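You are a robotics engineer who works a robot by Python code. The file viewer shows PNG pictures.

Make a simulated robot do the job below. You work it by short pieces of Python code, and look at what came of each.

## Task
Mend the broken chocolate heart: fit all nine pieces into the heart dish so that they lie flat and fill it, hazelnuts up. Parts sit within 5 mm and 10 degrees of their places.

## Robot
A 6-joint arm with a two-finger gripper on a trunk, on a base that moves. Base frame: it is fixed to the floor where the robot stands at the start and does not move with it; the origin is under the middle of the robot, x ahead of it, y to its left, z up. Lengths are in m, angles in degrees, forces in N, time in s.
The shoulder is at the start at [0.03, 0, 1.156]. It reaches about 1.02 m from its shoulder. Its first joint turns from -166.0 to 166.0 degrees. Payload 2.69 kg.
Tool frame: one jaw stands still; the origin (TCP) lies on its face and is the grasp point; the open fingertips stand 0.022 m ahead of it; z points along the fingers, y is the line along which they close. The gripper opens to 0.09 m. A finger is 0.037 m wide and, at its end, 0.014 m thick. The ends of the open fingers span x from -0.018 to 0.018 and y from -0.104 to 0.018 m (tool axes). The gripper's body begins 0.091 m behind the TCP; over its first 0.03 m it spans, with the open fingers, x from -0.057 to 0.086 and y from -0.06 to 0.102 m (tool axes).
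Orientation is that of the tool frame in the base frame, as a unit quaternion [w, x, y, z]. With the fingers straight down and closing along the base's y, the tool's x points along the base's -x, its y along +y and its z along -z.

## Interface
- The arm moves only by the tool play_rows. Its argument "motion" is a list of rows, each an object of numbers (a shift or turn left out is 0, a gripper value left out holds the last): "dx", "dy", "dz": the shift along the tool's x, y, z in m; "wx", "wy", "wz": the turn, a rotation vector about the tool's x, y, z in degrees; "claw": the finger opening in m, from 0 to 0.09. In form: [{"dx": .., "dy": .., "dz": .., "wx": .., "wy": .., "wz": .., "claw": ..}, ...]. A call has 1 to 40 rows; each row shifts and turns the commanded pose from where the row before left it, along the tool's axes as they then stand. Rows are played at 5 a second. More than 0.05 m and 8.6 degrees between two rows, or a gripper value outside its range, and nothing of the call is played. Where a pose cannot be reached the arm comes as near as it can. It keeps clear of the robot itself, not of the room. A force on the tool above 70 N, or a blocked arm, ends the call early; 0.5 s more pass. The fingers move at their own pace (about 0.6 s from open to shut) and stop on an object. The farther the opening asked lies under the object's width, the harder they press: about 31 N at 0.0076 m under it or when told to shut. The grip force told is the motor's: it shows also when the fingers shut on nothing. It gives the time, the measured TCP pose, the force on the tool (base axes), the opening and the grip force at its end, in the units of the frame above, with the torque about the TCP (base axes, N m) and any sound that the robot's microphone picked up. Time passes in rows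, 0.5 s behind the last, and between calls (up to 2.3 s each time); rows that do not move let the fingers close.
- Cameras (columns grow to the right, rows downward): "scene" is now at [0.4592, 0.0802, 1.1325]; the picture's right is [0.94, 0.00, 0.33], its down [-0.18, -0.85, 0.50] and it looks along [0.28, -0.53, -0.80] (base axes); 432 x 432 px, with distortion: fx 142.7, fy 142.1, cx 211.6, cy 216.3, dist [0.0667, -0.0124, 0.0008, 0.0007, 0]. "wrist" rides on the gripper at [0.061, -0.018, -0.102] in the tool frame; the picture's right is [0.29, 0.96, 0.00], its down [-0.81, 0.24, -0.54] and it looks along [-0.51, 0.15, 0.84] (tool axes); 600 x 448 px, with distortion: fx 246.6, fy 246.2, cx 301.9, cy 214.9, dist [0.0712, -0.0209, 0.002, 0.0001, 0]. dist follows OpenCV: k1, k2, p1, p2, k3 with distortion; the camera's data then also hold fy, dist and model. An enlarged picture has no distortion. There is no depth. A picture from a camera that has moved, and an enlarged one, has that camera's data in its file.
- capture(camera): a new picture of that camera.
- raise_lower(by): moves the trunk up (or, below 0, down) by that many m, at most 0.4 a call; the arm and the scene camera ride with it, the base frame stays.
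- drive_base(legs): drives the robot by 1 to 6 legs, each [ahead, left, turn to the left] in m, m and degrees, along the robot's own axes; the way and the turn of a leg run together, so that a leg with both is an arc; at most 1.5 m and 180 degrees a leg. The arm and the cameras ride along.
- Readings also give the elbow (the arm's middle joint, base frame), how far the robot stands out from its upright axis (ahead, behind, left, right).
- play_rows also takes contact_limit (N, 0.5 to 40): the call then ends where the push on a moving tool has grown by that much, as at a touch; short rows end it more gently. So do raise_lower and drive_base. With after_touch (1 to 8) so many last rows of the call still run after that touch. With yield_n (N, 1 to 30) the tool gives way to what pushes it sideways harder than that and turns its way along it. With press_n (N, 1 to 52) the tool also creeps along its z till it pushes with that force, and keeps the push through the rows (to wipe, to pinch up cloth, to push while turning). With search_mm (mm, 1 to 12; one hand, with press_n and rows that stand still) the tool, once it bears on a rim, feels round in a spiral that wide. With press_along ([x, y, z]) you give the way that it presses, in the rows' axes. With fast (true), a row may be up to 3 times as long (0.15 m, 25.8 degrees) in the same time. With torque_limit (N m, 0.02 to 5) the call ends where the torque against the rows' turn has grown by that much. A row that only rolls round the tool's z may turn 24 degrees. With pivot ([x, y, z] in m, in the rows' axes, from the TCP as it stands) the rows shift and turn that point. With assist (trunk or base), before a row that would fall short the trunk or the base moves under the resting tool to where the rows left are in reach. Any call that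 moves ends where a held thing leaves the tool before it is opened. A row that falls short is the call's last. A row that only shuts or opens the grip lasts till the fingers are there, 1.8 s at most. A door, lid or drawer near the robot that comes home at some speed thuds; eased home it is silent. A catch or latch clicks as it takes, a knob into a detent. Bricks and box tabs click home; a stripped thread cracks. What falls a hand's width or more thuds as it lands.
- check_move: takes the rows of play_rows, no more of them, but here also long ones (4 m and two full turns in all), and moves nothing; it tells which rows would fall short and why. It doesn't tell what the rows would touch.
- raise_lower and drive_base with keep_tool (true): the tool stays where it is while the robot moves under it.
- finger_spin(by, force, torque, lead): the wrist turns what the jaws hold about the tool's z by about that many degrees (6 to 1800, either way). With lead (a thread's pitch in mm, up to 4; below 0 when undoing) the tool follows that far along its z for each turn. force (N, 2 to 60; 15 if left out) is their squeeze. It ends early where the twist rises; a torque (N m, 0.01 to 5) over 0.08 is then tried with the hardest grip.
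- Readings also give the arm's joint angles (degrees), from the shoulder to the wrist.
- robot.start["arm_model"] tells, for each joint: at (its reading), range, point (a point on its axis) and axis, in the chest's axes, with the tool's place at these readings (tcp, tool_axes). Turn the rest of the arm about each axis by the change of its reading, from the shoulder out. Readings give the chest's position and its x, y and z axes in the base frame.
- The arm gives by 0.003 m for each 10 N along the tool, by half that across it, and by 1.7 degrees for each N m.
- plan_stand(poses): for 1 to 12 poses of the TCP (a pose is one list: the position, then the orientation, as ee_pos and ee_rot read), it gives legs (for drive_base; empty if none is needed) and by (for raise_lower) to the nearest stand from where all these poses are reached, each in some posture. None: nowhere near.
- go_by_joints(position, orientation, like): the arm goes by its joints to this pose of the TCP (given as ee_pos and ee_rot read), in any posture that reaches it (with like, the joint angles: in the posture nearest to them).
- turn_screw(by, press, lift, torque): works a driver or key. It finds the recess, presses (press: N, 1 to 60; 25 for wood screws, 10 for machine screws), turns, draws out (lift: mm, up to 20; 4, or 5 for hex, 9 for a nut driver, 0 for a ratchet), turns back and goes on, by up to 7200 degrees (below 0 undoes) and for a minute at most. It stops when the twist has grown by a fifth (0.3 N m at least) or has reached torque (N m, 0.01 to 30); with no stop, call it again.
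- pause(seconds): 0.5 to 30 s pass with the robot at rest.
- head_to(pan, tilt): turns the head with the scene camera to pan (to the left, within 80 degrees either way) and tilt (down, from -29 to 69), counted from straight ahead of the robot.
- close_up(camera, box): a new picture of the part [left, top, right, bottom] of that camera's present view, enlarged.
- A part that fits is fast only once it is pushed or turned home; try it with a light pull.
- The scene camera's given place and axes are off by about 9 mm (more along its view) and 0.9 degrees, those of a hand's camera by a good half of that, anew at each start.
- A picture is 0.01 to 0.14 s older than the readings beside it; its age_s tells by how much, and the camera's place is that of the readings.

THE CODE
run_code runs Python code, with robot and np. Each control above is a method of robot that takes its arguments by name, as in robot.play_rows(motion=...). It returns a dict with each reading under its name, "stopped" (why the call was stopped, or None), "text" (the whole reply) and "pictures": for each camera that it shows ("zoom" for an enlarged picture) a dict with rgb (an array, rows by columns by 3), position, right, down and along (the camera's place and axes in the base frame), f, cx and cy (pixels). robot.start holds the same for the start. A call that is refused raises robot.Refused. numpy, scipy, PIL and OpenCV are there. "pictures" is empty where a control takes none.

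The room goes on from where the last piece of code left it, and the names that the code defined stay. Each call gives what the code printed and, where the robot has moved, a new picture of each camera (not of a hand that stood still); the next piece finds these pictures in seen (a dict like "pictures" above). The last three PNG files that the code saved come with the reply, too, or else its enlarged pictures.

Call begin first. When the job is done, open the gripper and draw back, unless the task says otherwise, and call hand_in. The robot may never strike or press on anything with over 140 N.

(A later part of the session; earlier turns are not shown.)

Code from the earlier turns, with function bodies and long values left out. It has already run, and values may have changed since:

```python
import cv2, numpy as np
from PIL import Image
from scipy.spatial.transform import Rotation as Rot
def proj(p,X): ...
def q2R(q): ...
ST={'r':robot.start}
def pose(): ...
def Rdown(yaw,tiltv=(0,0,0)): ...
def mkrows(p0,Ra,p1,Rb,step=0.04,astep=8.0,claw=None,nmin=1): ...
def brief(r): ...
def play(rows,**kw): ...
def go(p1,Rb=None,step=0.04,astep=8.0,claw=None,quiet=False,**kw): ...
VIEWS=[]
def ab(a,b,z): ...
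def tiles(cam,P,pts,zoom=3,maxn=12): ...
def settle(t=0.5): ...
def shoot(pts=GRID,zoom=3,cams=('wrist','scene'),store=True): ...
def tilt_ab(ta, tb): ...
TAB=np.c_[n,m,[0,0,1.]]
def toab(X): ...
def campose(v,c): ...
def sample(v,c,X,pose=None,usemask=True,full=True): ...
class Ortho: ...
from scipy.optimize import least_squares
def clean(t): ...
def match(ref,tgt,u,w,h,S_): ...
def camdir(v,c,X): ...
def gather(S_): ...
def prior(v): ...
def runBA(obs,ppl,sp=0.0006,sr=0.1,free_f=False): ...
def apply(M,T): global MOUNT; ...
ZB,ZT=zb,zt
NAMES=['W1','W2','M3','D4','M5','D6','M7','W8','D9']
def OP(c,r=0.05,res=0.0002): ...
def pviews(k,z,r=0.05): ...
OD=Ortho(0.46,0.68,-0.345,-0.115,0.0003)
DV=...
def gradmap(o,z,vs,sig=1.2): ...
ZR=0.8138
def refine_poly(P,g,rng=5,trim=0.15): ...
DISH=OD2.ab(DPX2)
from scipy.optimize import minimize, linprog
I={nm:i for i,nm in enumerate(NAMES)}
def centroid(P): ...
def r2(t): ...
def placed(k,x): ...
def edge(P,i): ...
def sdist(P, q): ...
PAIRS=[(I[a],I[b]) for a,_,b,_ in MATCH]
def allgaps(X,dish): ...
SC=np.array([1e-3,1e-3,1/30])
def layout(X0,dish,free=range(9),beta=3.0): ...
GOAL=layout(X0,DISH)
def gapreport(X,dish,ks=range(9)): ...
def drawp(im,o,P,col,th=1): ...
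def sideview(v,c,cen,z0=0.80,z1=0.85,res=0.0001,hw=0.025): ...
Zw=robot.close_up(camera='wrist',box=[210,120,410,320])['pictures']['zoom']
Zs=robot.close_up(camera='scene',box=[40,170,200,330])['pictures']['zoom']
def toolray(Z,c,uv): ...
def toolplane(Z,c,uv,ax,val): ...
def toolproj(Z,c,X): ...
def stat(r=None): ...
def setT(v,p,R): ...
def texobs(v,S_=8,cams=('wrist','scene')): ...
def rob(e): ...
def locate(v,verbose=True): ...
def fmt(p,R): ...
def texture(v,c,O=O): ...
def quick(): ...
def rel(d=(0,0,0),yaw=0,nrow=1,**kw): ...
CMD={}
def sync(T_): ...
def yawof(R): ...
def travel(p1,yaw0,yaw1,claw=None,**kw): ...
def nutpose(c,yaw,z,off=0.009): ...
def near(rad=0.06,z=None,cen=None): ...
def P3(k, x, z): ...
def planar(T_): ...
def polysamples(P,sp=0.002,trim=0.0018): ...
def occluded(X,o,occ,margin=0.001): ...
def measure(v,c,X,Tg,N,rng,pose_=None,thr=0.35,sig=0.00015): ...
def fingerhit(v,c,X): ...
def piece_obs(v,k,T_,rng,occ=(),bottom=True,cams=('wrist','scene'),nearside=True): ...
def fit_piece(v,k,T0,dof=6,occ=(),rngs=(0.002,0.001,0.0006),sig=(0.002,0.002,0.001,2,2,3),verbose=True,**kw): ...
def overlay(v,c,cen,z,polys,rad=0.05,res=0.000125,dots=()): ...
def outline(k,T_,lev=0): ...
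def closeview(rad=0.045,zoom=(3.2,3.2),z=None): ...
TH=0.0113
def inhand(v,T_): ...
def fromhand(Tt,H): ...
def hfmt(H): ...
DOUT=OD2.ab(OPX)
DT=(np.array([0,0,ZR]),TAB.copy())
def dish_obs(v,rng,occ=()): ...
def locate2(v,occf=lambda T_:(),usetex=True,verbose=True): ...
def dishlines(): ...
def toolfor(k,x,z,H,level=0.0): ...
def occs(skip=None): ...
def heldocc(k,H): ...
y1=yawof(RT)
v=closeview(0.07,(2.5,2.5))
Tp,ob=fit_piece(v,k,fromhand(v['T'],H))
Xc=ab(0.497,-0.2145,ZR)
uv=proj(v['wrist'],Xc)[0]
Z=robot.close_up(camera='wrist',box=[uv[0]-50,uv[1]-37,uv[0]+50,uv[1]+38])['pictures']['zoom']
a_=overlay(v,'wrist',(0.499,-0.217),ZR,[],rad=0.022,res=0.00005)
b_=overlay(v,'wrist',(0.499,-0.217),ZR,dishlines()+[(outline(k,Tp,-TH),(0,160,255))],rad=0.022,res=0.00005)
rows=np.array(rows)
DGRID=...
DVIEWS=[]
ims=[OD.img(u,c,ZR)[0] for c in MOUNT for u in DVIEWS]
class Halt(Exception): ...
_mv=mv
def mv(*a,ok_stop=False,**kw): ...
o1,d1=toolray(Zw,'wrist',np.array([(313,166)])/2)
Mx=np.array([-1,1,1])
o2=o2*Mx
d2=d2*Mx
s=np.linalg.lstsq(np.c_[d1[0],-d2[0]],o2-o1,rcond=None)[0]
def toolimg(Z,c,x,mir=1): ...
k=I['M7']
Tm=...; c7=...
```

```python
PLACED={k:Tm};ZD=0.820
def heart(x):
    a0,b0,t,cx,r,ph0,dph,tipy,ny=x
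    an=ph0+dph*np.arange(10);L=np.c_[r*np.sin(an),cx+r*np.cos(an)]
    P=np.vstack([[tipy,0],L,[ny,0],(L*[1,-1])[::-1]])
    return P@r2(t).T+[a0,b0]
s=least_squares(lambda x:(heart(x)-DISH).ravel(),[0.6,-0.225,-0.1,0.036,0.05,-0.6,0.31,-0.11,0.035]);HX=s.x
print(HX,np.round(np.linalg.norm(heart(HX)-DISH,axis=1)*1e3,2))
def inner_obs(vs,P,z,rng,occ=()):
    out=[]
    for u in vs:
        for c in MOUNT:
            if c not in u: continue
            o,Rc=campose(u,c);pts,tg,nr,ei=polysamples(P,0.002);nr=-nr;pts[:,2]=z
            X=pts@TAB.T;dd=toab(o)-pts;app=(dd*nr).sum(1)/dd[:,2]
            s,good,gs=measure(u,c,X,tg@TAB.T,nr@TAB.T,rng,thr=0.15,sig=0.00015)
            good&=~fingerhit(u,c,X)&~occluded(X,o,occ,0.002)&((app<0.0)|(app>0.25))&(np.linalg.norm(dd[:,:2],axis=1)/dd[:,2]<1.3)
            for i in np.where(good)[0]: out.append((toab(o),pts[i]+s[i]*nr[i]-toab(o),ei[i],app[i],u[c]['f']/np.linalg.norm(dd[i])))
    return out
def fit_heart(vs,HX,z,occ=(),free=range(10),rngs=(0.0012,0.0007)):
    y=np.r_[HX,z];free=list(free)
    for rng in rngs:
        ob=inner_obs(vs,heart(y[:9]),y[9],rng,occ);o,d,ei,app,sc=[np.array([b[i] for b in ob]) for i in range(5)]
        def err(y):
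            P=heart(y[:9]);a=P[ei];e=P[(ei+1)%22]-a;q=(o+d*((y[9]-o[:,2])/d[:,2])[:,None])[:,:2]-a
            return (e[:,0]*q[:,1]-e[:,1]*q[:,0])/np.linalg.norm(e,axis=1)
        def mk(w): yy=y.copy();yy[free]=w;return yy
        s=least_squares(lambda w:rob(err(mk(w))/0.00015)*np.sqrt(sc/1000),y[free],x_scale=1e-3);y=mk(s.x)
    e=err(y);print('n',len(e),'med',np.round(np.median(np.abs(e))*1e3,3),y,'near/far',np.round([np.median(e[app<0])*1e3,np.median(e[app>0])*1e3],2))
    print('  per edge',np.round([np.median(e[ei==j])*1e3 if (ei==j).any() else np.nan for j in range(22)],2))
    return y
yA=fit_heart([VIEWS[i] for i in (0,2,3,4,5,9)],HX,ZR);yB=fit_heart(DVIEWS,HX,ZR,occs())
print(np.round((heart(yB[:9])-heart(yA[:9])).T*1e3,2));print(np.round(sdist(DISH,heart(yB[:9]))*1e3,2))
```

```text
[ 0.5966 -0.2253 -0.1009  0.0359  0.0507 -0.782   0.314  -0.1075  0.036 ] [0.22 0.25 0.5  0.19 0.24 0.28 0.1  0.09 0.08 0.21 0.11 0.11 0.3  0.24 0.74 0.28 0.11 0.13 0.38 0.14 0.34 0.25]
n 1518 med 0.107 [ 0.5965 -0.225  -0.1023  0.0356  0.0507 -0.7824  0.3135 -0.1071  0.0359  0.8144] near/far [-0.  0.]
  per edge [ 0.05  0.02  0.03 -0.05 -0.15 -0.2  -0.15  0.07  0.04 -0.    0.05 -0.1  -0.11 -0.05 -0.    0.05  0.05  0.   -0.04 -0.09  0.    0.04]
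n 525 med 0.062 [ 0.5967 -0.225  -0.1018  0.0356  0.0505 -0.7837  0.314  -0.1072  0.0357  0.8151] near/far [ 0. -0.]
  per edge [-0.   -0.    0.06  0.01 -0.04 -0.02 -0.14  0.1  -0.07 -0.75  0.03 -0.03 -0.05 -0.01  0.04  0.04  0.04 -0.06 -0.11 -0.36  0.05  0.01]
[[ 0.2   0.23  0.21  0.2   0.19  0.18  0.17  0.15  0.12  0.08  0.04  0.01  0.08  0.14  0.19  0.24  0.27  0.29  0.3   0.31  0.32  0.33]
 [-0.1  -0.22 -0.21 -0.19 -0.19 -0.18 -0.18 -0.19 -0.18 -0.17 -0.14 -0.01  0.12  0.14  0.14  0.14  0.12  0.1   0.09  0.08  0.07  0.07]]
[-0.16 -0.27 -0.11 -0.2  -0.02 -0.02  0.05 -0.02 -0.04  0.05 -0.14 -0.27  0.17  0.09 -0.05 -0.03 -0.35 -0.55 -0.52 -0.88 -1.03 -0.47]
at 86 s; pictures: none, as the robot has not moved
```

```python
yC=fit_heart(DVIEWS+DVIEWS+[VIEWS[i] for i in (2,3,4,9)],yB[:9],yB[9],occs())
HX=yC[:9];ZI=yC[9];DISH=heart(HX);GOAL=layout(GOAL,DISH);gapreport(GOAL,DISH);print(GOAL[:,:2]*1e3,np.degrees(GOAL[:,2]))
x7=planar(Tm)[0];YAW=-50
travel(nutpose(x7,YAW,0.89)[0],CMD['yaw'],YAW,claw=0.023)
mv(nutpose(x7,YAW,0.862)[0],step=0.006)
v=quick();locate(v);print('want',fmt(CMD['p'],CMD['R']));sync(v['T'])
r=mv(nutpose(x7,YAW,0.8395,0.0088)[0],Rdown(YAW),step=0.001,contact_limit=2.5,ok_stop=True);stat(r)
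v=closeview();locate(v)
Tp,ob=fit_piece(v,k,Tm);print(hfmt(inhand(v,Tp)),hfmt(inhand(v,Tm)))
```

```text
n 2047 med 0.153 [ 0.5967 -0.2249 -0.1014  0.0357  0.0505 -0.783   0.314  -0.1072  0.0357  0.8147] near/far [-0.01  0.  ]
  per edge [ 0.01  0.01  0.04 -0.04 -0.05 -0.14 -0.19  0.04 -0.09 -0.14  0.01 -0.1  -0.01  0.06 -0.1   0.1   0.16  0.06  0.01 -0.04  0.01 -0.05]
{'M3-W2': 0.98, 'M3-D6': 1.04, 'M3-D4': 0.94, 'M3-W8': 1.08, 'D4-M7': 1.21, 'D4-M5': 1.17, 'W8-D9': 1.21, 'D6-W1': 1.37, 'W2-D6': 1.27, 'D4-W2': 1.68, 'M5-W2': 0.83, 'M3-M7': 1.28, 'W8-M7': 1.26, 'M3-D9': 1.24, 'D9-D6': 0.75, 'D9-W1': 1.01}
{'W1': 0.88, 'W2': 0.86, 'M3': 27.8, 'D4': 0.81, 'M5': 0.79, 'D6': 1.24, 'M7': 0.8, 'W8': 0.82, 'D9': 0.88}
[[ 632.3201 -175.2808]
 [ 618.2357 -255.0496]
 [ 579.3883 -221.5535]
 [ 556.0629 -258.9467]
 [ 595.2051 -289.2943]
 [ 617.9717 -207.1124]
 [ 521.6569 -220.2468]
 [ 554.091  -187.9795]
 [ 594.2413 -162.8999]] [  -1.193   137.054  -164.1047   46.1945  -71.956   -79.9214   80.3024   55.5846  118.2946]
loc n Counter({'scene': 43, 'wrist': 39}) med 0.11 d [-0.21  0.22  0.35] [ 0.05 -0.07  0.  ] -> [ 606.41 -261.29  863.74] [-49.79   0.13  -0.11]
want [ 605.95 -259.7   862.  ] [-50.   0.  -0.]
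STOP stopped in row 24: the force on the tool changed by as much as was asked; the commanded pose now lies on the row's line, as far along as the tool got
ab [ 604.9 -258.2  841.9] ypr [-50.31  -0.26   0.01] F [0.0, 0.3, -0.2] T [0.02, 0.0, -0.02] w 0.0224 0.1 stop stopped in row 24: the force on the tool changed by as much as was asked; the commanded pose now lies on the row's line, as far along as the tool got
loc n Counter({'scene': 45, 'wrist': 38}) med 0.14 d [-0.23 -0.16  0.43] [ 0.04 -0.03 -0.04] -> [ 604.73 -258.8   842.73] [-50.32  -0.32   0.  ]
M7 n {('w', 0): 7, ('w', 1): 6, ('w', 2): 2, ('w', 3): 1, ('w', 4): 23, ('s', 0): 3, ('s', 3): 10, ('s', 1): 32, ('s', 2): 2} med 0.09 
   ab [ 600.57 -266.9 ] th 43.84 z 819.64 tilt [0.15 1.12] +- [0.08 0.1  0.18 0.55 0.72 0.26]
inhand [-1.26 -9.1  23.05] tilt(x,y) [0.32 1.25] inhand [-1.48 -9.12 22.64] tilt(x,y) [-0.12  0.03]
at 97 s; pictures: scene, wrist, 337_zoom.png, 338_zoom.png, 339_zoom.png
```

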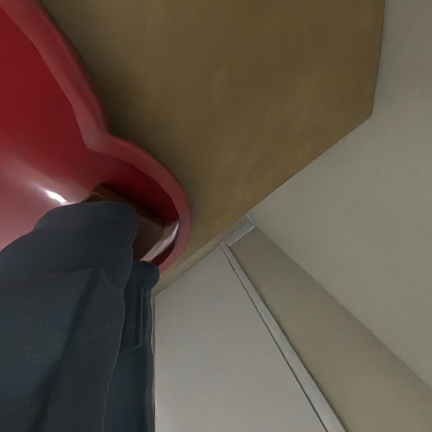

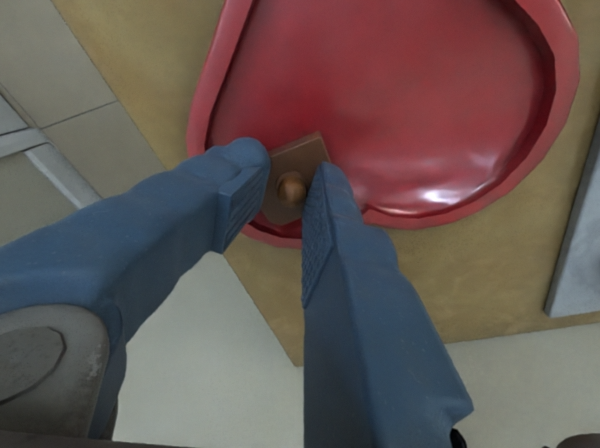

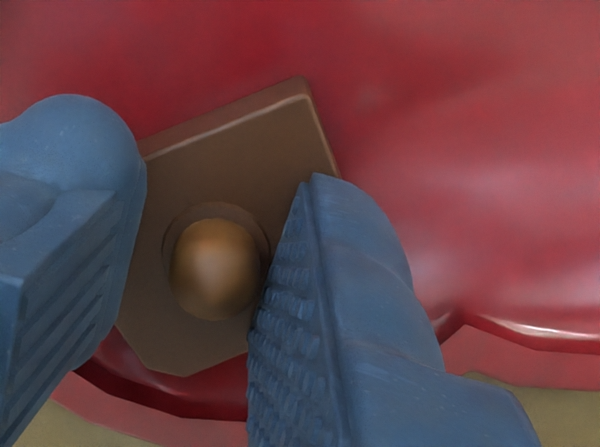

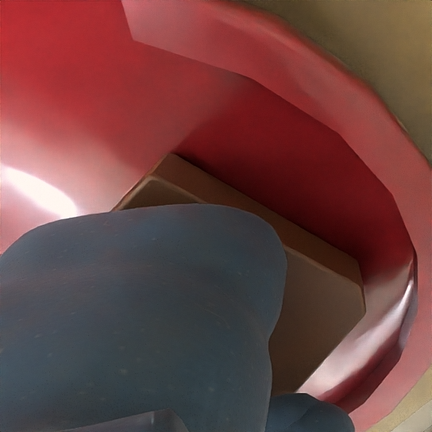

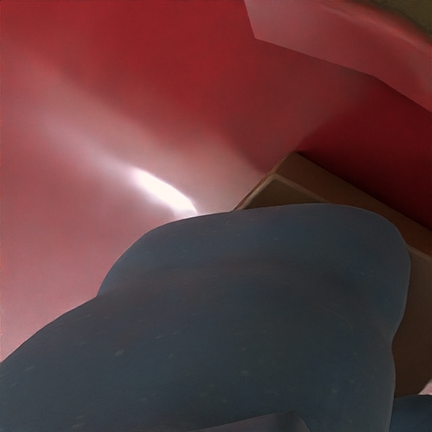

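```python
def log(n_=3,dt=1.0):
    out=[]
    for _ in range(n_):
        r=settle(dt);out.append((r['width'],r['grasp_force'],r['ft_force'][2]))
    print('t',r['time'],out)
def look(k,T0,show=True):
    v=closeview(0.04,(3.2,3.2));locate(v,False);Tp,ob=fit_piece(v,k,T0(v) if callable(T0) else T0,verbose=False);pl,z,tl=planar(Tp)
    print('  tool',fmt(*v['T']),'| piece',np.round(pl[:2]*1e3,2),round(np.degrees(pl[2]),2),round(z*1e3,2),np.round(tl,2),hfmt(inhand(v,Tp)),len(ob));return v,Tp
r=play([dict(claw=c) for c in [0.0195,0.0165,0.0135]]+[dict(dx=0)]*2);stat(r);log(1)
v,Tp=look(k,(Tm[0]+v['T'][1][:,1]*0.001,Tm[1]))
r=play([dict(claw=0.010)]+[dict(dx=0)]*2);stat(r);log(3)
v,Tp=look(k,Tp)
r=play([dict(claw=0.0065)]+[dict(dx=0)]*2);stat(r);log(4)
v,Tp=look(k,Tp)
```

```text
ab [ 604.6 -258.7  841.8] ypr [-50.31  -0.3    0.11] F [-1.3, 0.1, 2.2] T [-0.01, 0.01, -0.03] w 0.0134 0.3 stop None
t 99.5 [(0.0134, 0.3, 1.5)]
  tool [ 604.47 -259.19  842.35] [-50.32  -0.21   0.11] | piece [ 601.11 -265.9 ] 43.76 819.84 [1.36 1.22] inhand [-1.15 -7.5  22.48] tilt(x,y) [-0.44  2.01] 90
ab [ 605.1 -258.7  842.1] ypr [-50.31  -0.05   0.1 ] F [-0.1, -0.7, 0.5] T [0.0, 0.0, -0.02] w 0.0115 7.3 stop None
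t 103.9 [(0.0115, 7.1, 0.4), (0.0115, 7.6, 0.5), (0.0115, 6.5, 1.1)]
  tool [ 604.83 -259.24  842.81] [-50.35  -0.13   0.15] | piece [ 601.55 -265.33] 42.41 819.83 [1.48 1.52] inhand [-0.9  -6.94 22.96] tilt(x,y) [-0.28  2.3 ] 89
ab [ 604.3 -258.   842.2] ypr [-50.42  -0.26  -0.25] F [-0.7, -0.3, 1.7] T [-0.01, 0.02, -0.02] w 0.0106 17.9 stop None
t 109.4 [(0.0106, 17.5, 1.6), (0.0106, 18.0, 2.4), (0.0106, 17.8, 1.4), (0.0106, 17.5, 2.1)]
  tool [ 604.23 -258.6   842.81] [-50.35  -0.36  -0.19] | piece [ 601.14 -264.51] 41.6 819.84 [1.79 1.56] inhand [-0.78 -6.66 22.95] tilt(x,y) [-0.92  2.47] 91
at 110 s; pictures: scene, wrist, 367_zoom.png, 368_zoom.png, 369_zoom.png
```

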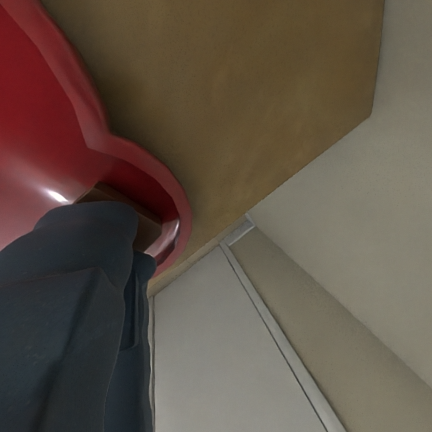

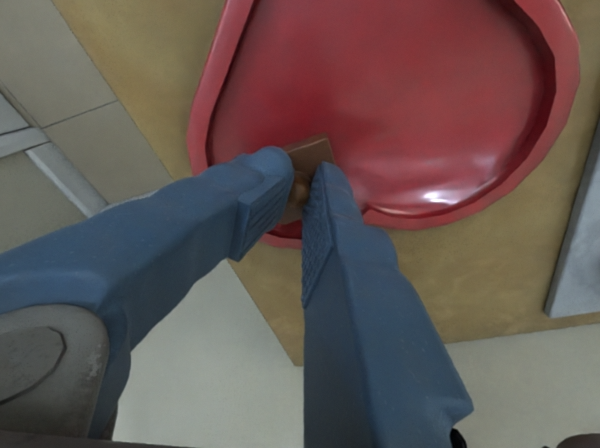

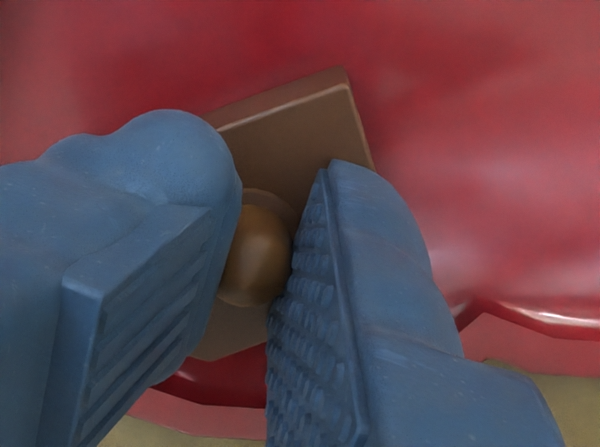

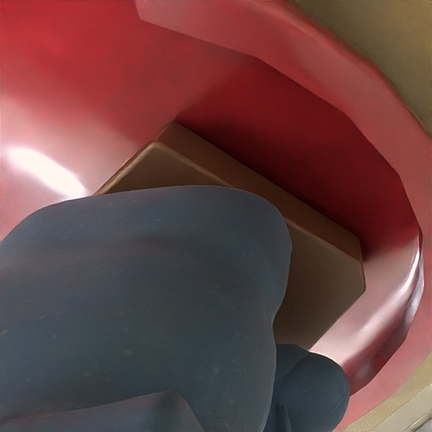

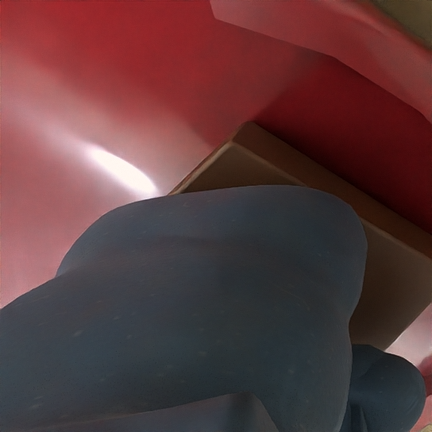

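```python
H=inhand(v,Tp);sync(v['T'])
r=mv(CMD['p']+[0,0,0.0035],step=0.001,ok_stop=True);stat(r);log(2)
v,Tp=look(k,lambda v:fromhand(v['T'],H));H=inhand(v,Tp)
for _ in range(2):
    log(4,2.0)
    v,Tp=look(k,lambda v:fromhand(v['T'],H));H=inhand(v,Tp)
```

```text
ab [ 604.  -258.2  844.8] ypr [-50.42  -0.41  -0.2 ] F [-0.5, -0.6, 0.1] T [0.01, 0.0, -0.01] w 0.0098 15.0 stop None
t 112.9 [(0.0098, 15.4, -1.3), (0.0098, 14.5, 0.5)]
  tool [ 604.15 -259.6   845.37] [-50.35  -0.4   -0.2 ] | piece [ 600.97 -265.59] 38.72 821.51 [1.93 2.05] inhand [-0.74 -6.79 23.85] tilt(x,y) [-0.78  2.97] 95
t 121.4 [(0.0098, 14.7, -0.8), (0.0098, 14.5, -0.6), (0.0098, 14.1, -1.3), (0.0098, 14.8, -0.3)]
  tool [ 604.18 -259.61  845.38] [-50.35  -0.39  -0.18] | piece [ 600.98 -265.65] 38.52 821.44 [1.85 2.02] inhand [-0.76 -6.85 23.93] tilt(x,y) [-0.71  2.91] 95
t 129.9 [(0.0098, 15.1, -1.1), (0.0098, 15.0, -1.3), (0.0098, 14.6, 0.5), (0.0098, 14.9, -0.5)]
  tool [ 604.14 -259.63  845.36] [-50.33  -0.41  -0.19] | piece [ 600.99 -265.62] 38.52 821.46 [2.02 2.16] inhand [-0.76 -6.79 23.88] tilt(x,y) [-0.78  3.13] 87
at 130 s; pictures: scene, wrist, 397_zoom.png, 398_zoom.png, 399_zoom.png
```

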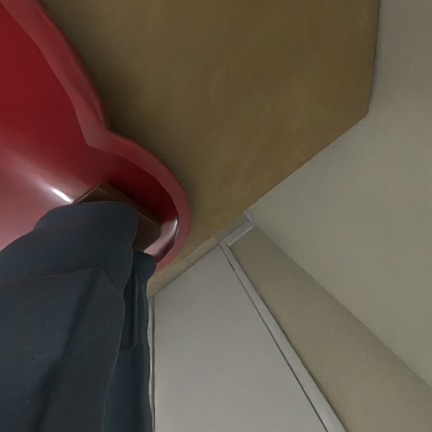

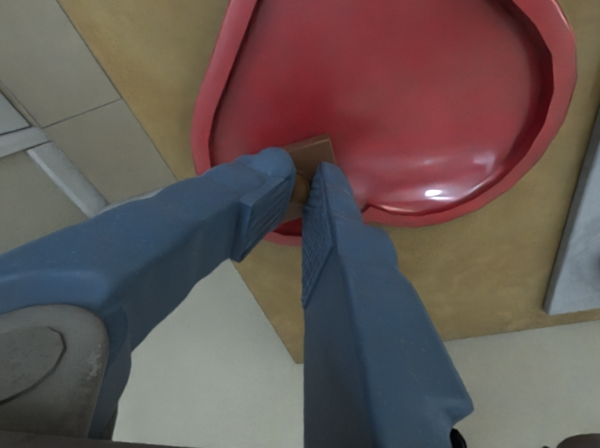

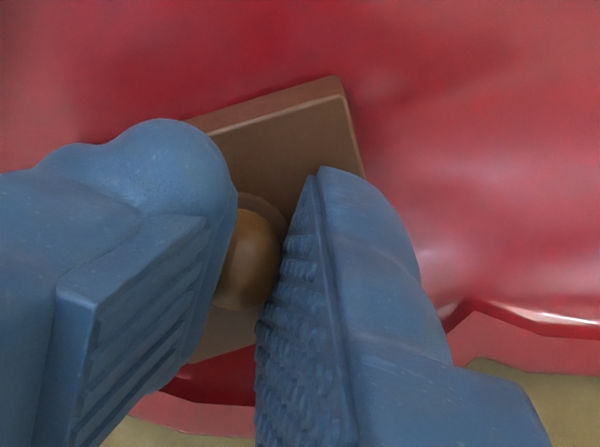

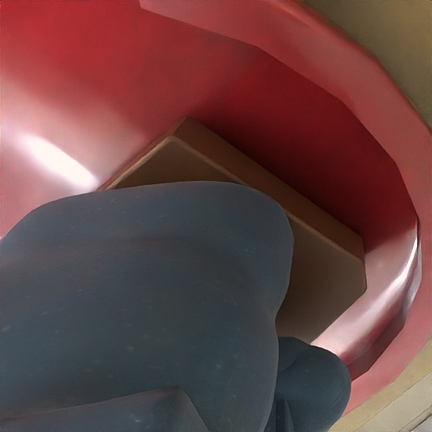

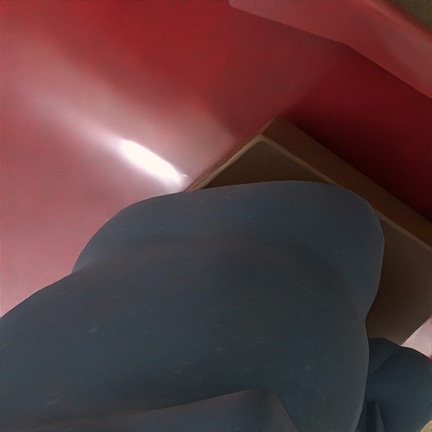

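```python
r=mv(CMD['p']-[0,0,0.002],step=0.001,ok_stop=True)
r=play([dict(claw=c) for c in [0.011,0.0145,0.018,0.022]]+[dict(dx=0)]);stat(r)
mv(CMD['p']+[0,0,0.05],step=0.006)
def Rlean(yaw,phi): return Rdown(yaw)@Rot.from_euler('x',-phi,degrees=True).as_matrix()
print(Rlean(0,10)[:,1])   # tool +y should point a little upward
travel(ab(0.455,-0.06,0.88),CMD['yaw'],-15,claw=0.0135)
TOUCH=[]
for phi in [0,7,14,21,28]:
    R=Rlean(-15,phi);mv(ab(0.455,-0.06,0.84),R,step=0.01)
    r=mv(ab(0.455,-0.06,0.8195),R,step=0.0006,contact_limit=2.5,ok_stop=True)
    v=quick();locate(v,False);print(phi,'touch',fmt(*v['T']),len(v['texobs']),ST['r']['ft_force']);TOUCH.append((phi,v['T'][0][2]-ZT))
    mv(ab(0.455,-0.06,0.84),R,step=0.01)
print(TOUCH)
```

```text
ab [ 604.9 -257.9  844.6] ypr [-50.31  -0.21  -0.1 ] F [-0.3, -0.1, 0.1] T [0.02, 0.03, 0.02] w 0.022 0.0 stop None
[0.     0.9848 0.1736]
STOP stopped in row 34: the force on the tool changed by as much as was asked; the commanded pose now lies on the row's line, as far along as the tool got
0 touch [454.49 -59.94 822.35] [-14.77   0.07   0.09] 51 [0.3, -0.7, 0.1]
STOP stopped in row 34: the force on the tool changed by as much as was asked; the commanded pose now lies on the row's line, as far along as the tool got
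7 touch [455.69 -61.63 822.25] [-14.58  -1.63   7.05] 43 [0.5, 1.8, 1.0]
STOP stopped in row 34: the force on the tool changed by as much as was asked; the commanded pose now lies on the row's line, as far along as the tool got
14 touch [456.41 -58.21 821.77] [-14.67  -3.95  13.59] 43 [-0.3, -0.4, -0.4]
21 touch [454.29 -60.46 822.17] [-14.24  -5.02  20.25] 49 [-0.4, 0.0, 0.1]
STOP stopped in row 35: the force on the tool changed by as much as was asked; the commanded pose now lies on the row's line, as far along as the tool got
28 touch [455.72 -62.16 824.13] [-13.39  -6.85  27.24] 53 [-1.0, -1.2, 0.9]
[(0, np.float64(0.022622871092570218)), (7, np.float64(0.022528341030443988)), (14, np.float64(0.02204674342569901)), (21, np.float64(0.02244481886806704)), (28, np.float64(0.02440851358086049))]
at 185 s; pictures: scene, wrist
```

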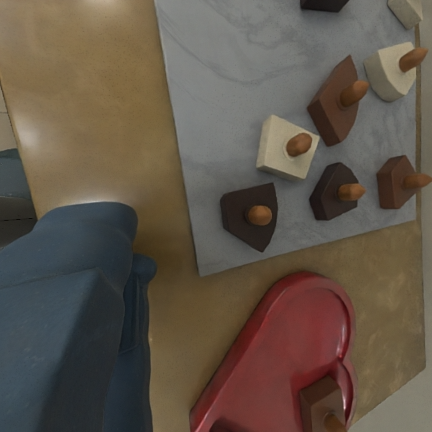

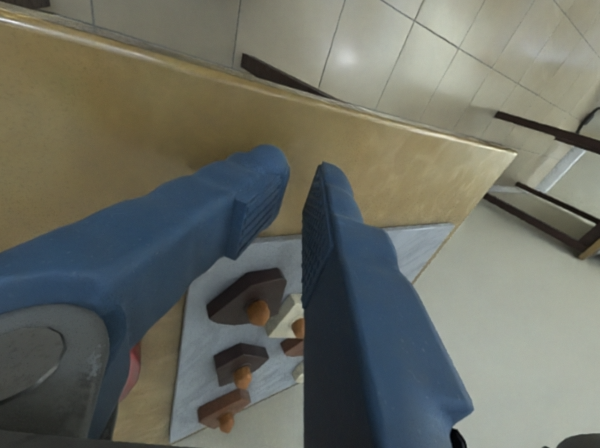

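```python
PHI=13.0
def graspose(c,ztop,yaw,clear=0.001,dz=0.0,phi=None):
    """tool pose: fixed pad 'clear' from the nut, fixed tip dz above the top face"""
    phi=PHI if phi is None else phi
    R=Rlean(yaw,phi);f=np.radians(phi)
    zt=0.0226-(0.0085+0.0075*np.sin(f))/np.cos(f)
    return ab(c[0],c[1],ztop+0.0085+dz)-R@np.array([0,-0.0075,zt])+Rdown(yaw)[:,1]*clear,R
def travel(p1,yaw0,yaw1,claw=None,phi=None,**kw):
    phi=PHI if phi is None else phi
    N=max(1,int(np.ceil(abs(yaw1-yaw0)/40)));pa=CMD['p'].copy();rows=[];p,R=pa,CMD['R']
    for i in range(1,N+1):
        q,Q=pa+(np.array(p1)-pa)*i/N,Rlean(yaw0+(yaw1-yaw0)*i/N,phi)
        rows+=mkrows(p,R,q,Q,kw.get('step',0.03),kw.get('astep',8.0),claw);p,R=q,Q
    ex={'contact_limit':kw['contact_limit']} if 'contact_limit' in kw else {}
    for i in range(0,len(rows),40):
        r=play(rows[i:i+40],**ex)
        if r['stopped']: sync(pose());raise Halt(r['stopped'])
    CMD['p'],CMD['R'],CMD['yaw']=p.copy(),R.copy(),yaw1
    pm,Rm=pose()
    if np.linalg.norm(pm-p)>0.005 or Rot.from_matrix(Rm@R.T).magnitude()>0.025: print('OFF',fmt(pm,Rm),'want',fmt(p,R),r['joint angles']);sync(pose());raise Halt('off')
    return r
def yawof(R):
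    x=-R[:,0];return np.degrees(np.arctan2(x[1],x[0]))
def fmt(p,R):
    y=yawof(R);return '%s yaw %.2f lean %s'%(np.round(toab(p)*1e3,2),y,np.round(np.degrees(Rot.from_matrix(Rdown(y).T@R).as_rotvec()[:2]),2))
def stat(r=None):
    r=r or ST['r'];print('t',r['time'],fmt(np.array(r['ee_pos']),q2R(r['ee_rot'])),'F',r['ft_force'],'w',r['width'],r['grasp_force'],'q6',r['joint angles'][-1],'stop',bool(r['stopped']))
x7=np.r_[0.601,-0.2656,np.radians(38.5)];YAW=-55
mv(ab(0.455,-0.06,0.89),Rlean(-15,PHI),step=0.01)
pg,Rg=graspose(x7,ZD,YAW,0.0012)
travel(pg+[0,0,0.045],-15,YAW,claw=0.022)
mv(pg+[0,0,0.021],step=0.006)
v=closeview(0.05,z=ZD);locate(v);print('want',fmt(CMD['p'],CMD['R']))
Tm,ob=fit_piece(v,k,P3(k,x7,ZD),dof=3);x7=planar(Tm)[0]
Image.fromarray(np.hstack([overlay(v,c,x7,ZD,[(outline(k,Tm),(0,255,0))],dots=ob) for c in MOUNT])).save('a.png')
```

```text
loc n Counter({'scene': 61, 'wrist': 37}) med 0.14 d [0.85 0.42 0.4 ] [ 0.05  0.02 -0.06] -> [ 605.26 -259.12  863.93] yaw -54.72 lean [-12.91  -0.2 ]
want [ 604.74 -261.2   863.02] yaw -55.00 lean [-13.   0.]
M7 n {('w', 0): 14, ('w', 1): 12, ('w', 4): 28, ('s', 0): 4, ('s', 3): 12, ('s', 1): 38} med 0.16 
   ab [ 600.55 -266.34] th 37.98 z 820.0 tilt [-0.  0.] +- [0.06 0.1  0.   0.   0.   0.29]
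at 191 s; pictures: scene, wrist, a.png
```

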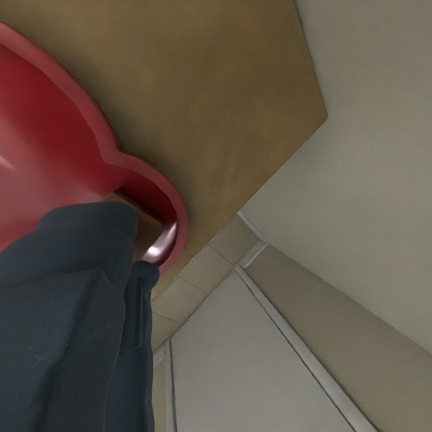

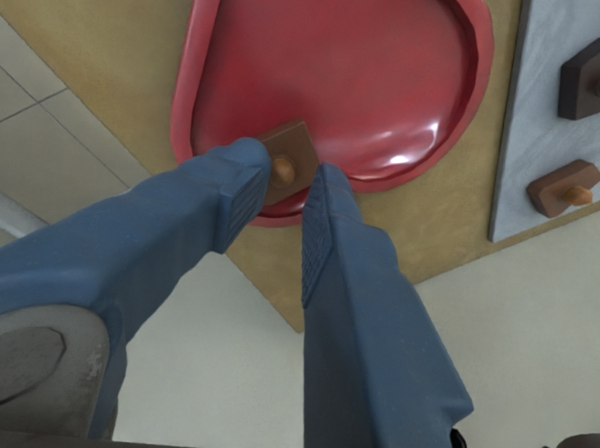

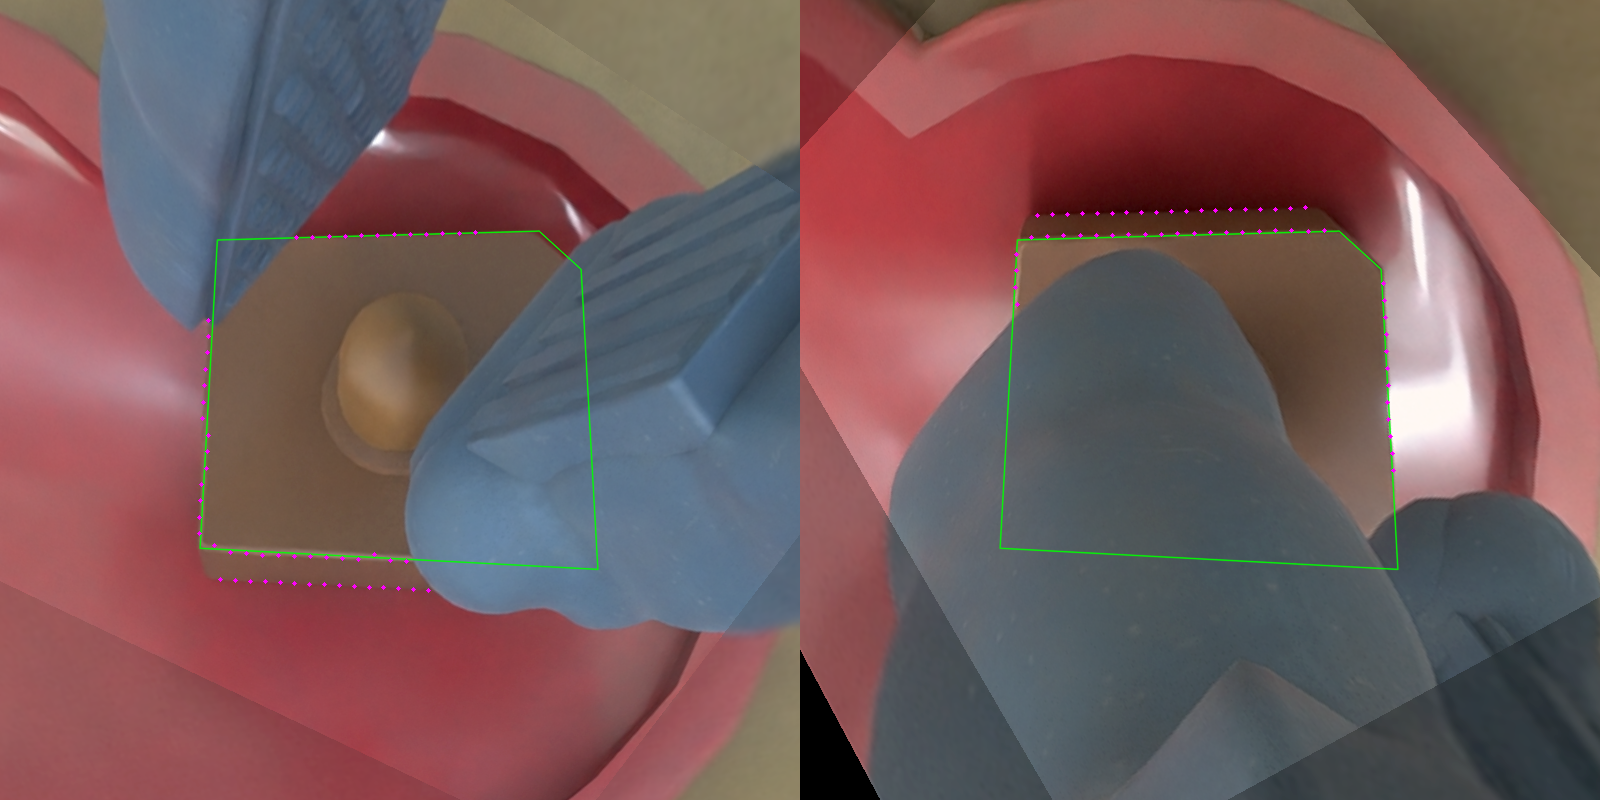

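```python
def blend(T_,w=0.6):
    CMD['p']=CMD['p']+(T_[0]-CMD['p'])*w
    CMD['R']=Rot.from_rotvec(Rot.from_matrix(T_[1]@CMD['R'].T).as_rotvec()*w).as_matrix()@CMD['R']
def hfmt(H):
    Rl=Rot.from_euler('x',-PHI,degrees=True).as_matrix();A=Rl@H[1]
    return 'inhand %s tilt %s rot %.2f'%(np.round(Rl@H[0]*1e3,2),np.round(np.degrees(A[:2,2]),2),np.degrees(np.arctan2(A[1,0],-A[0,0])))
blend(v['T']);pg,Rg=graspose(x7,ZD,YAW,0.001)
r=mv(pg+[0,0,0.0003],Rg,step=0.002,contact_limit=3,ok_stop=True);stat(r);print('want',fmt(pg,Rg))
v,Tp=look(k,Tm)
r=play([dict(claw=c) for c in [0.0185,0.0152]]+[dict(dx=0)]*2);stat(r)
r=play([dict(claw=c) for c in [0.012,0.0085]]+[dict(dx=0)]*2);stat(r)
v,Tp=look(k,(Tm[0]+v['T'][1][:,1]*0.001,Tm[1]));H=inhand(v,Tp)
r=mv(CMD['p']+[0,0,0.005],step=0.001);stat(r);log(2)
v,Tp=look(k,lambda v:fromhand(v['T'],H));H=inhand(v,Tp)
Image.fromarray(np.hstack([overlay(v,c,x7,Tp[0][2],[(outline(k,Tp),(0,255,0))]) for c in MOUNT])).save('a.png')
```

```text
t 193.2 [ 604.65 -261.78  842.5 ] yaw -55.19 lean [-12.95   0.03] F [0.7, 0.0, 0.8] w 0.0217 0.1 q6 -6.5 stop False
want [ 604.16 -262.09  842.02] yaw -55.00 lean [-13.   0.]
  tool [ 604.14 -262.    842.82] yaw -55.20 lean [-12.91  -0.1 ] | piece [ 600.14 -266.29] 37.81 819.67 [-0.47  0.77] inhand [ 0.3  -5.82 23.16] tilt [0.76 0.19] rot 78.34 84
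t 194.7 [ 605.13 -261.65  842.  ] yaw -55.29 lean [-12.95   0.04] F [-0.1, -0.1, 0.2] w 0.0152 0.1 q6 -6.3 stop False
t 195.9 [ 605.01 -261.58  842.9 ] yaw -55.11 lean [-12.94   0.27] F [0.8, 0.4, 1.2] w 0.0125 17.4 q6 -6.4 stop False
  tool [ 604.58 -261.91  843.31] yaw -55.21 lean [-12.96   0.19] | piece [ 600.62 -264.99] 36.98 820.78 [1.29 1.44] inhand [ 0.92 -4.9  22.54] tilt [0.15 1.89] rot 77.52 79
t 198.0 [ 604.92 -262.02  847.1 ] yaw -55.12 lean [-12.83   0.22] F [1.6, 0.1, -0.1] w 0.0125 17.5 q6 -5.9 stop False
t 200.0 [(0.0125, 18.0, -0.1), (0.0125, 17.8, -0.7)]
  tool [ 605.11 -262.46  847.38] yaw -55.19 lean [-12.88   0.21] | piece [ 601.1  -265.66] 36.96 824.83 [1.67 1.89] inhand [ 0.88 -4.99 22.56] tilt [0.17 2.4 ] rot 77.47 76
at 200 s; pictures: scene, wrist, a.png
```

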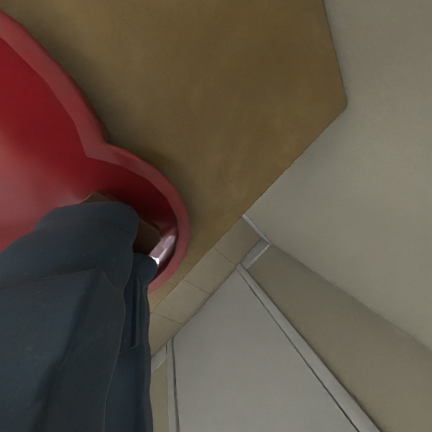

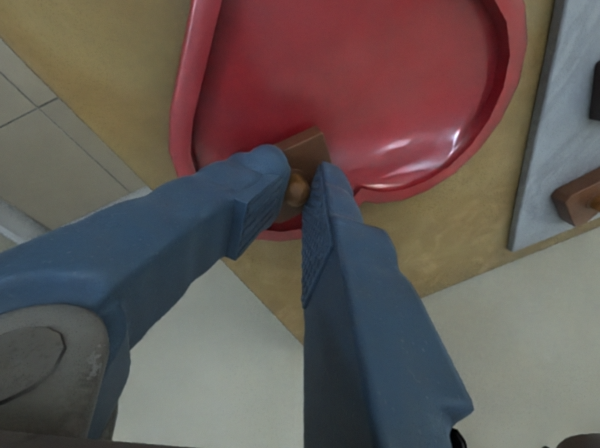

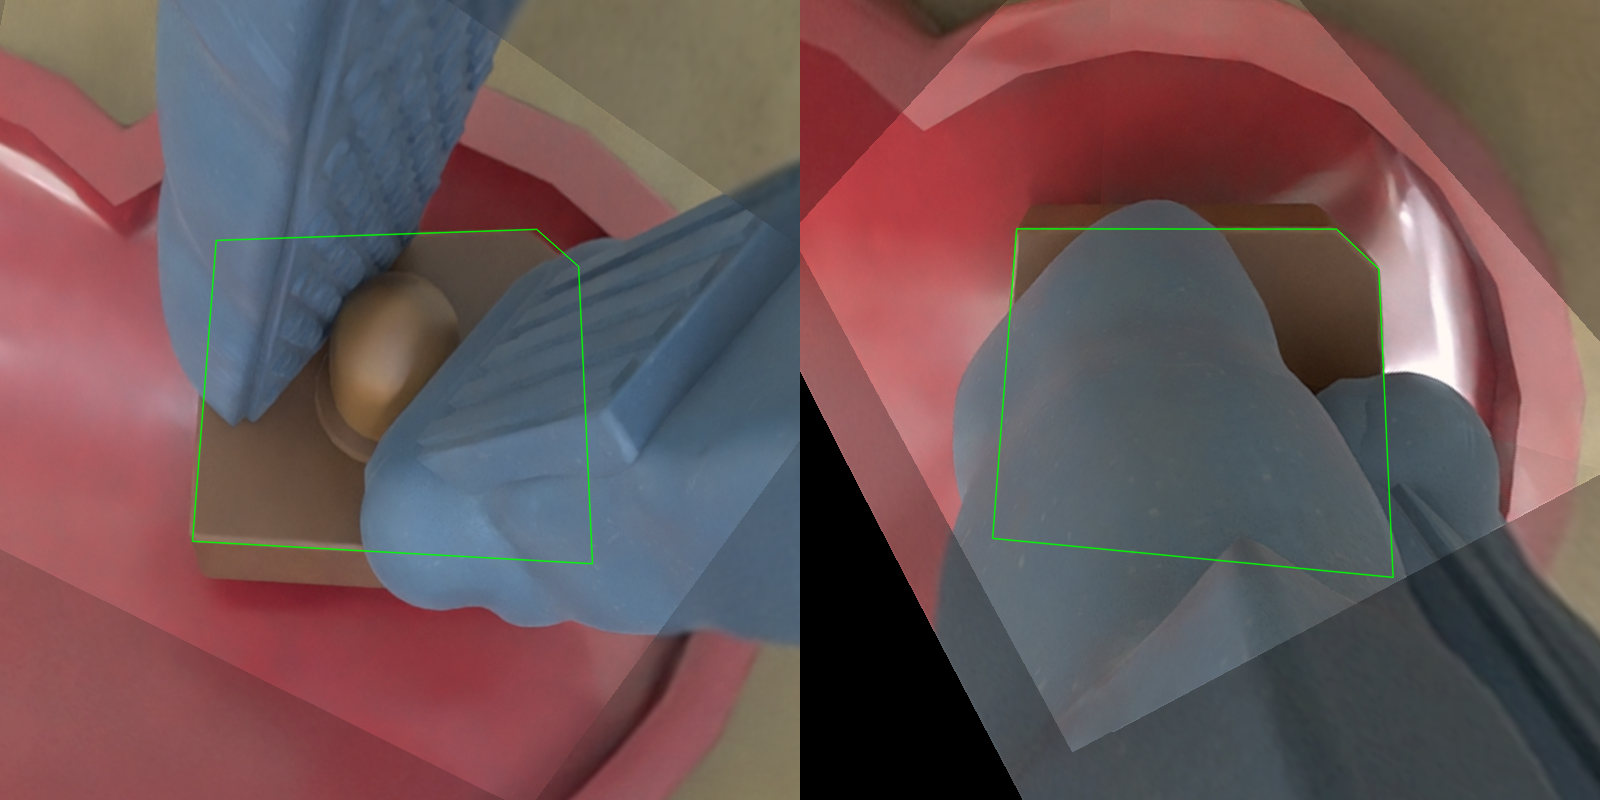

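```python
def toolfor(k,x,z,H,level=0.0):
    """tool pose that puts the piece's mid-plane centre at planar pose x with its top at z"""
    Tw=P3(k,x,z);R=Tw[1]@H[1].T
    Rv=Rlean(yawof(R),PHI)
    # keep the piece's heading exact
    for _ in range(2):
        Rv=Rlean(yawof(Rv)+np.degrees((x[2]-planar((Tw[0],Rv@H[1]))[0][2]+np.pi)%(2*np.pi)-np.pi),PHI)
    R=Rot.from_rotvec(Rot.from_matrix(R@Rv.T).as_rotvec()*level).as_matrix()@Rv
    return Tw[0]-R@(H[0]+H[1]@[0,0,-0.008])-[0,0,0.008],R
blend(v['T'])
for (a_,b_,th_,z_) in [(0.575,-0.225,80,0.826),(0.585,-0.20,20,0.826),(0.56,-0.225,80,0.832),(0.585,-0.25,120,0.826),(0.575,-0.225,80,0.826)]:
    pT,RT=toolfor(k,np.r_[a_,b_,np.radians(th_)],z_,H)
    r=travel(pT,CMD['yaw'],yawof(RT),step=0.02,astep=7);print(r['time'],r['width'],r['grasp_force'])
v,Tp=look(k,lambda v:fromhand(v['T'],H));H=inhand(v,Tp);print('want',fmt(CMD['p'],CMD['R']))
```

```text
202.5 0.0125 18.1
205.0 0.0125 17.6
207.4 0.0125 17.6
208.9 0.0125 17.9
210.7 0.0125 17.9
  tool [ 574.73 -219.43  849.38] yaw -12.26 lean [-13.1   -0.18] | piece [ 574.16 -224.37] 79.78 826.63 [0.06 2.18] inhand [ 0.85 -4.95 22.75] tilt [-0.33  2.28] rot 77.38 80
want [ 575.62 -219.65  848.55] yaw -12.14 lean [-13.  -0.]
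at 211 s; pictures: scene, wrist, 476_zoom.png, 477_zoom.png
```

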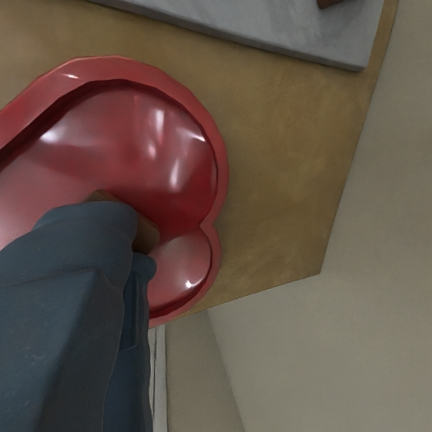

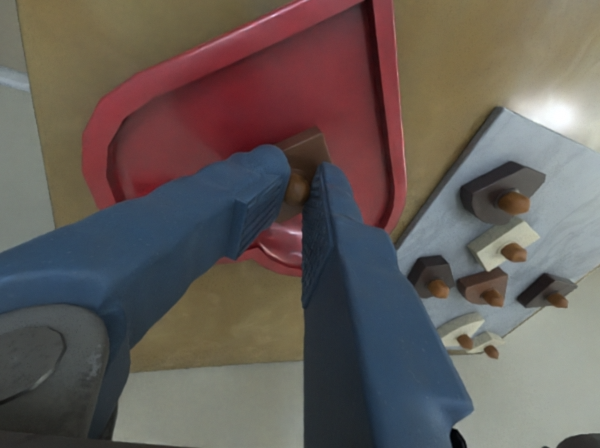

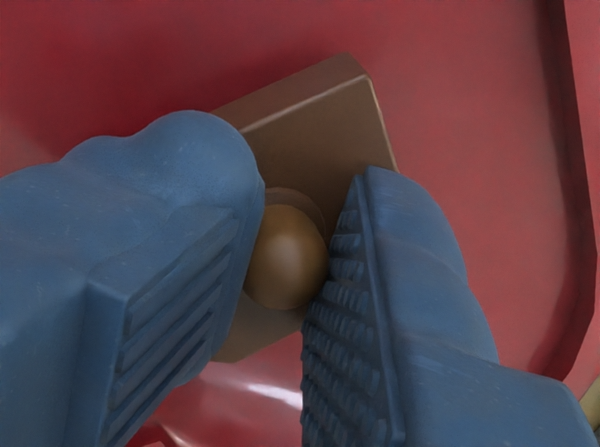

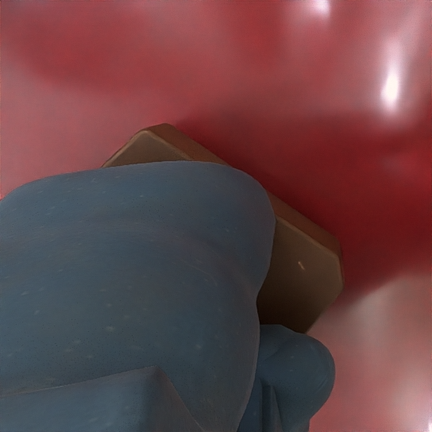

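```python
DT=(np.array([0,0,ZI]),TAB.copy())
def dish_obs(v,rng,occ=()):
    out=[]
    for c in MOUNT:
        if c not in v: continue
        o,Rc=campose(v,c);ol=(o-DT[0])@DT[1]
        pts,tg,nr,ei=polysamples(DISH,0.0025);nr=-nr
        dd=ol-pts;app=(dd*nr).sum(1)/ol[2]
        sel=(np.linalg.norm(dd[:,:2],axis=1)/ol[2]<1.6)&((app<0.0)|(app>0.25))
        if not sel.any(): continue
        X=DT[0]+pts[sel]@DT[1].T;N=nr[sel]@DT[1].T
        s,good,gs=measure(v,c,X,tg[sel]@DT[1].T,N,rng,thr=0.15,sig=0.00015)
        good&=~fingerhit(v,c,X)&~occluded(X,o,occ,0.0003)
        for i in np.where(good)[0]:
            d=(X[i]+s[i]*N[i]-o);out.append((c,(d/np.linalg.norm(d))@Rc,X[i],N[i],-1,s[i],app[sel][i]))
    return out
def locate2(v,occf=lambda T_:occs(),verbose=True):
    p0,Ra=prior(v);locate(v,False);tob=v['texobs'];Tt=v['T']
    x=np.r_[Tt[0]-p0,Rot.from_matrix(Tt[1]@Ra.T).as_rotvec()];mk=lambda x:(p0+x[:3],Rot.from_rotvec(x[3:]).as_matrix()@Ra)
    def hit(ob,x):
        if not ob: return np.zeros((0,3))
        mo=np.array([MOUNT[b[0]][0] for b in ob]);D=np.array([MOUNT[b[0]][1]@b[1] for b in ob]);X=np.array([b[2] for b in ob])
        p,R=mk(x);o=p+mo@R.T;d=D@R.T
        return o+d*((X[:,2]-o[:,2])/d[:,2])[:,None]-X
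    for rng in (0.0009,0.0005):
        eob=dish_obs(v,rng,occf(v['T']));N=np.array([b[3] for b in eob]).reshape(-1,3)
        s=least_squares(lambda x:np.r_[rob(hit(tob,x)[:,:2].ravel()/0.0003)*0.6,rob((hit(eob,x)*N).sum(1)/0.00015)*0.6,x[:3]/0.0005,x[3:]/np.radians(0.07)],x,x_scale=1e-3);x=s.x
        setT(v,*mk(x))
    v['eob']=eob
    if verbose:
        e=(hit(eob,x)*N).sum(1)*1e3
        print('loc2 tex',len(tob),'edges',len(eob),'med',np.round(np.median(np.abs(e)),2) if len(e) else None,'vs tex',np.round(toab(v['T'][0]-Tt[0])*1e3,2),'->',fmt(*v['T']))
    return v['T']
def dishlines(): return [(DT[0]+np.c_[DISH,np.zeros(len(DISH))]@DT[1].T,(255,255,0))]
WALLB=0.35
def allgaps(X,dish):
    Ps=[placed(k,X[k]) for k in range(9)]
    g=[sdist(Ps[a],Ps[b]) for a,b in PAIRS]+[sdist(Ps[b],Ps[a]) for a,b in PAIRS]+[-sdist(dish,P)+WALLB*1e-3 for P in Ps]+[sdist(P,dish[11:12])+WALLB*1e-3 for P in Ps]
    return np.concatenate(g)*1e3
NOMINAL=GOAL.copy();GOAL=layout(GOAL,DISH);gapreport(GOAL,DISH)
PLACED={}
def gaps_to(k,x):
    P=placed(k,x);g={'wall':np.r_[-sdist(DISH,P),sdist(P,DISH[11:12])]}
    for j,T_ in PLACED.items():
        if j!=k:
            Q=placed(j,planar(T_)[0]);d=np.r_[sdist(P,Q),sdist(Q,P)]
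            if d.min()<0.008: g[NAMES[j]]=d
    return g
def gstr(k,x): return {a:round(float(b.min()*1e3),2) for a,b in gaps_to(k,x).items()}
def insertpose(k,lam=0.12):
    f=lambda y:np.log(np.exp(-3e3*np.concatenate(list(gaps_to(k,GOAL[k]+y*SC).values()))).sum())/3+lam*(y[0]**2+y[1]**2+2*y[2]**2)
    return GOAL[k]+minimize(f,np.zeros(3),method='Nelder-Mead',options=dict(initial_simplex=np.vstack([np.zeros(3),np.eye(3)*0.5]))).x*SC
def bottompose(T_,d=0.008):
    pl,z,tl=planar((T_[0]+T_[1]@[0,0,-d],T_[1]));return pl
def check(k,H,want,draw=True,zoom=(2.5,2.5),rad=0.06):
    v=closeview(rad,zoom);locate2(v,heldocc(k,H))
    Tp,ob=fit_piece(v,k,fromhand(v['T'],H),occ=occs(k),rngs=(0.0008,0.0005),sig=(0.0003,0.0003,0.0003,0.5,0.5,0.5),verbose=False)
    H2=inhand(v,Tp);pl=bottompose(Tp);_,z,tl=planar(Tp);e=pl-want;e[2]=(e[2]+np.pi)%(2*np.pi)-np.pi
    print('  err mm',np.round(e[:2]*1e3,2),'deg',round(np.degrees(e[2]),2),'top z',round(z*1e3,2),'tilt',np.round(tl,2),'gaps',gstr(k,pl),'|',hfmt(H2),len(ob),'cmd-true',np.round(toab(CMD['p']-v['T'][0])*1e3,2))
    if draw: Image.fromarray(np.hstack([overlay(v,c,want,ZD,dishlines()+[(outline(j,T_),(255,128,255)) for j,T_ in PLACED.items()]+[(outline(k,Tp),(0,255,0)),(outline(k,Tp,-TH),(0,160,255))],rad=0.05,res=0.000125) for c in MOUNT])).save('a.png')
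    return v,Tp,H2,e
k=I['M7'];xi=insertpose(k);print('ins',(xi-GOAL[k])/SC,gstr(k,xi))
pT,RT=toolfor(k,xi,0.831,H,0.7);blend(v['T'],0.4)
mv(CMD['p']+[0,0,0.005],step=0.005);mv(pT,RT,step=0.008)
v,Tp,H,e=check(k,H,xi)
```

```text
{'M3-W2': 1.19, 'M3-D6': 1.23, 'M3-D4': 1.12, 'M3-W8': 1.25, 'D4-M7': 1.4, 'D4-M5': 1.33, 'W8-D9': 1.37, 'D6-W1': 1.49, 'W2-D6': 1.39, 'D4-W2': 1.97, 'M5-W2': 1.02, 'M3-M7': 1.5, 'W8-M7': 1.41, 'M3-D9': 1.42, 'D9-D6': 0.95, 'D9-W1': 1.2}
{'W1': 0.73, 'W2': 0.73, 'M3': 27.81, 'D4': 0.61, 'M5': 0.64, 'D6': 1.04, 'M7': 0.64, 'W8': 0.65, 'D9': 0.7}
ins [ 2.9309 -0.2904  0.0076] {'wall': 2.72}
loc2 tex 49 edges 152 med 0.15 vs tex [-0.04 -0.15 -0.  ] -> [ 525.44 -215.3   853.28] yaw -11.65 lean [-14.85  -0.34]
  err mm [0.6  0.92] deg 0.18 top z 830.35 tilt [-0.05  0.43] gaps {'wall': 2.36} | inhand [ 0.84 -4.95 22.78] tilt [-0.31  2.27] rot 77.46 80 cmd-true [-0.54 -0.78  0.6 ]
at 214 s; pictures: scene, wrist, a.png
```

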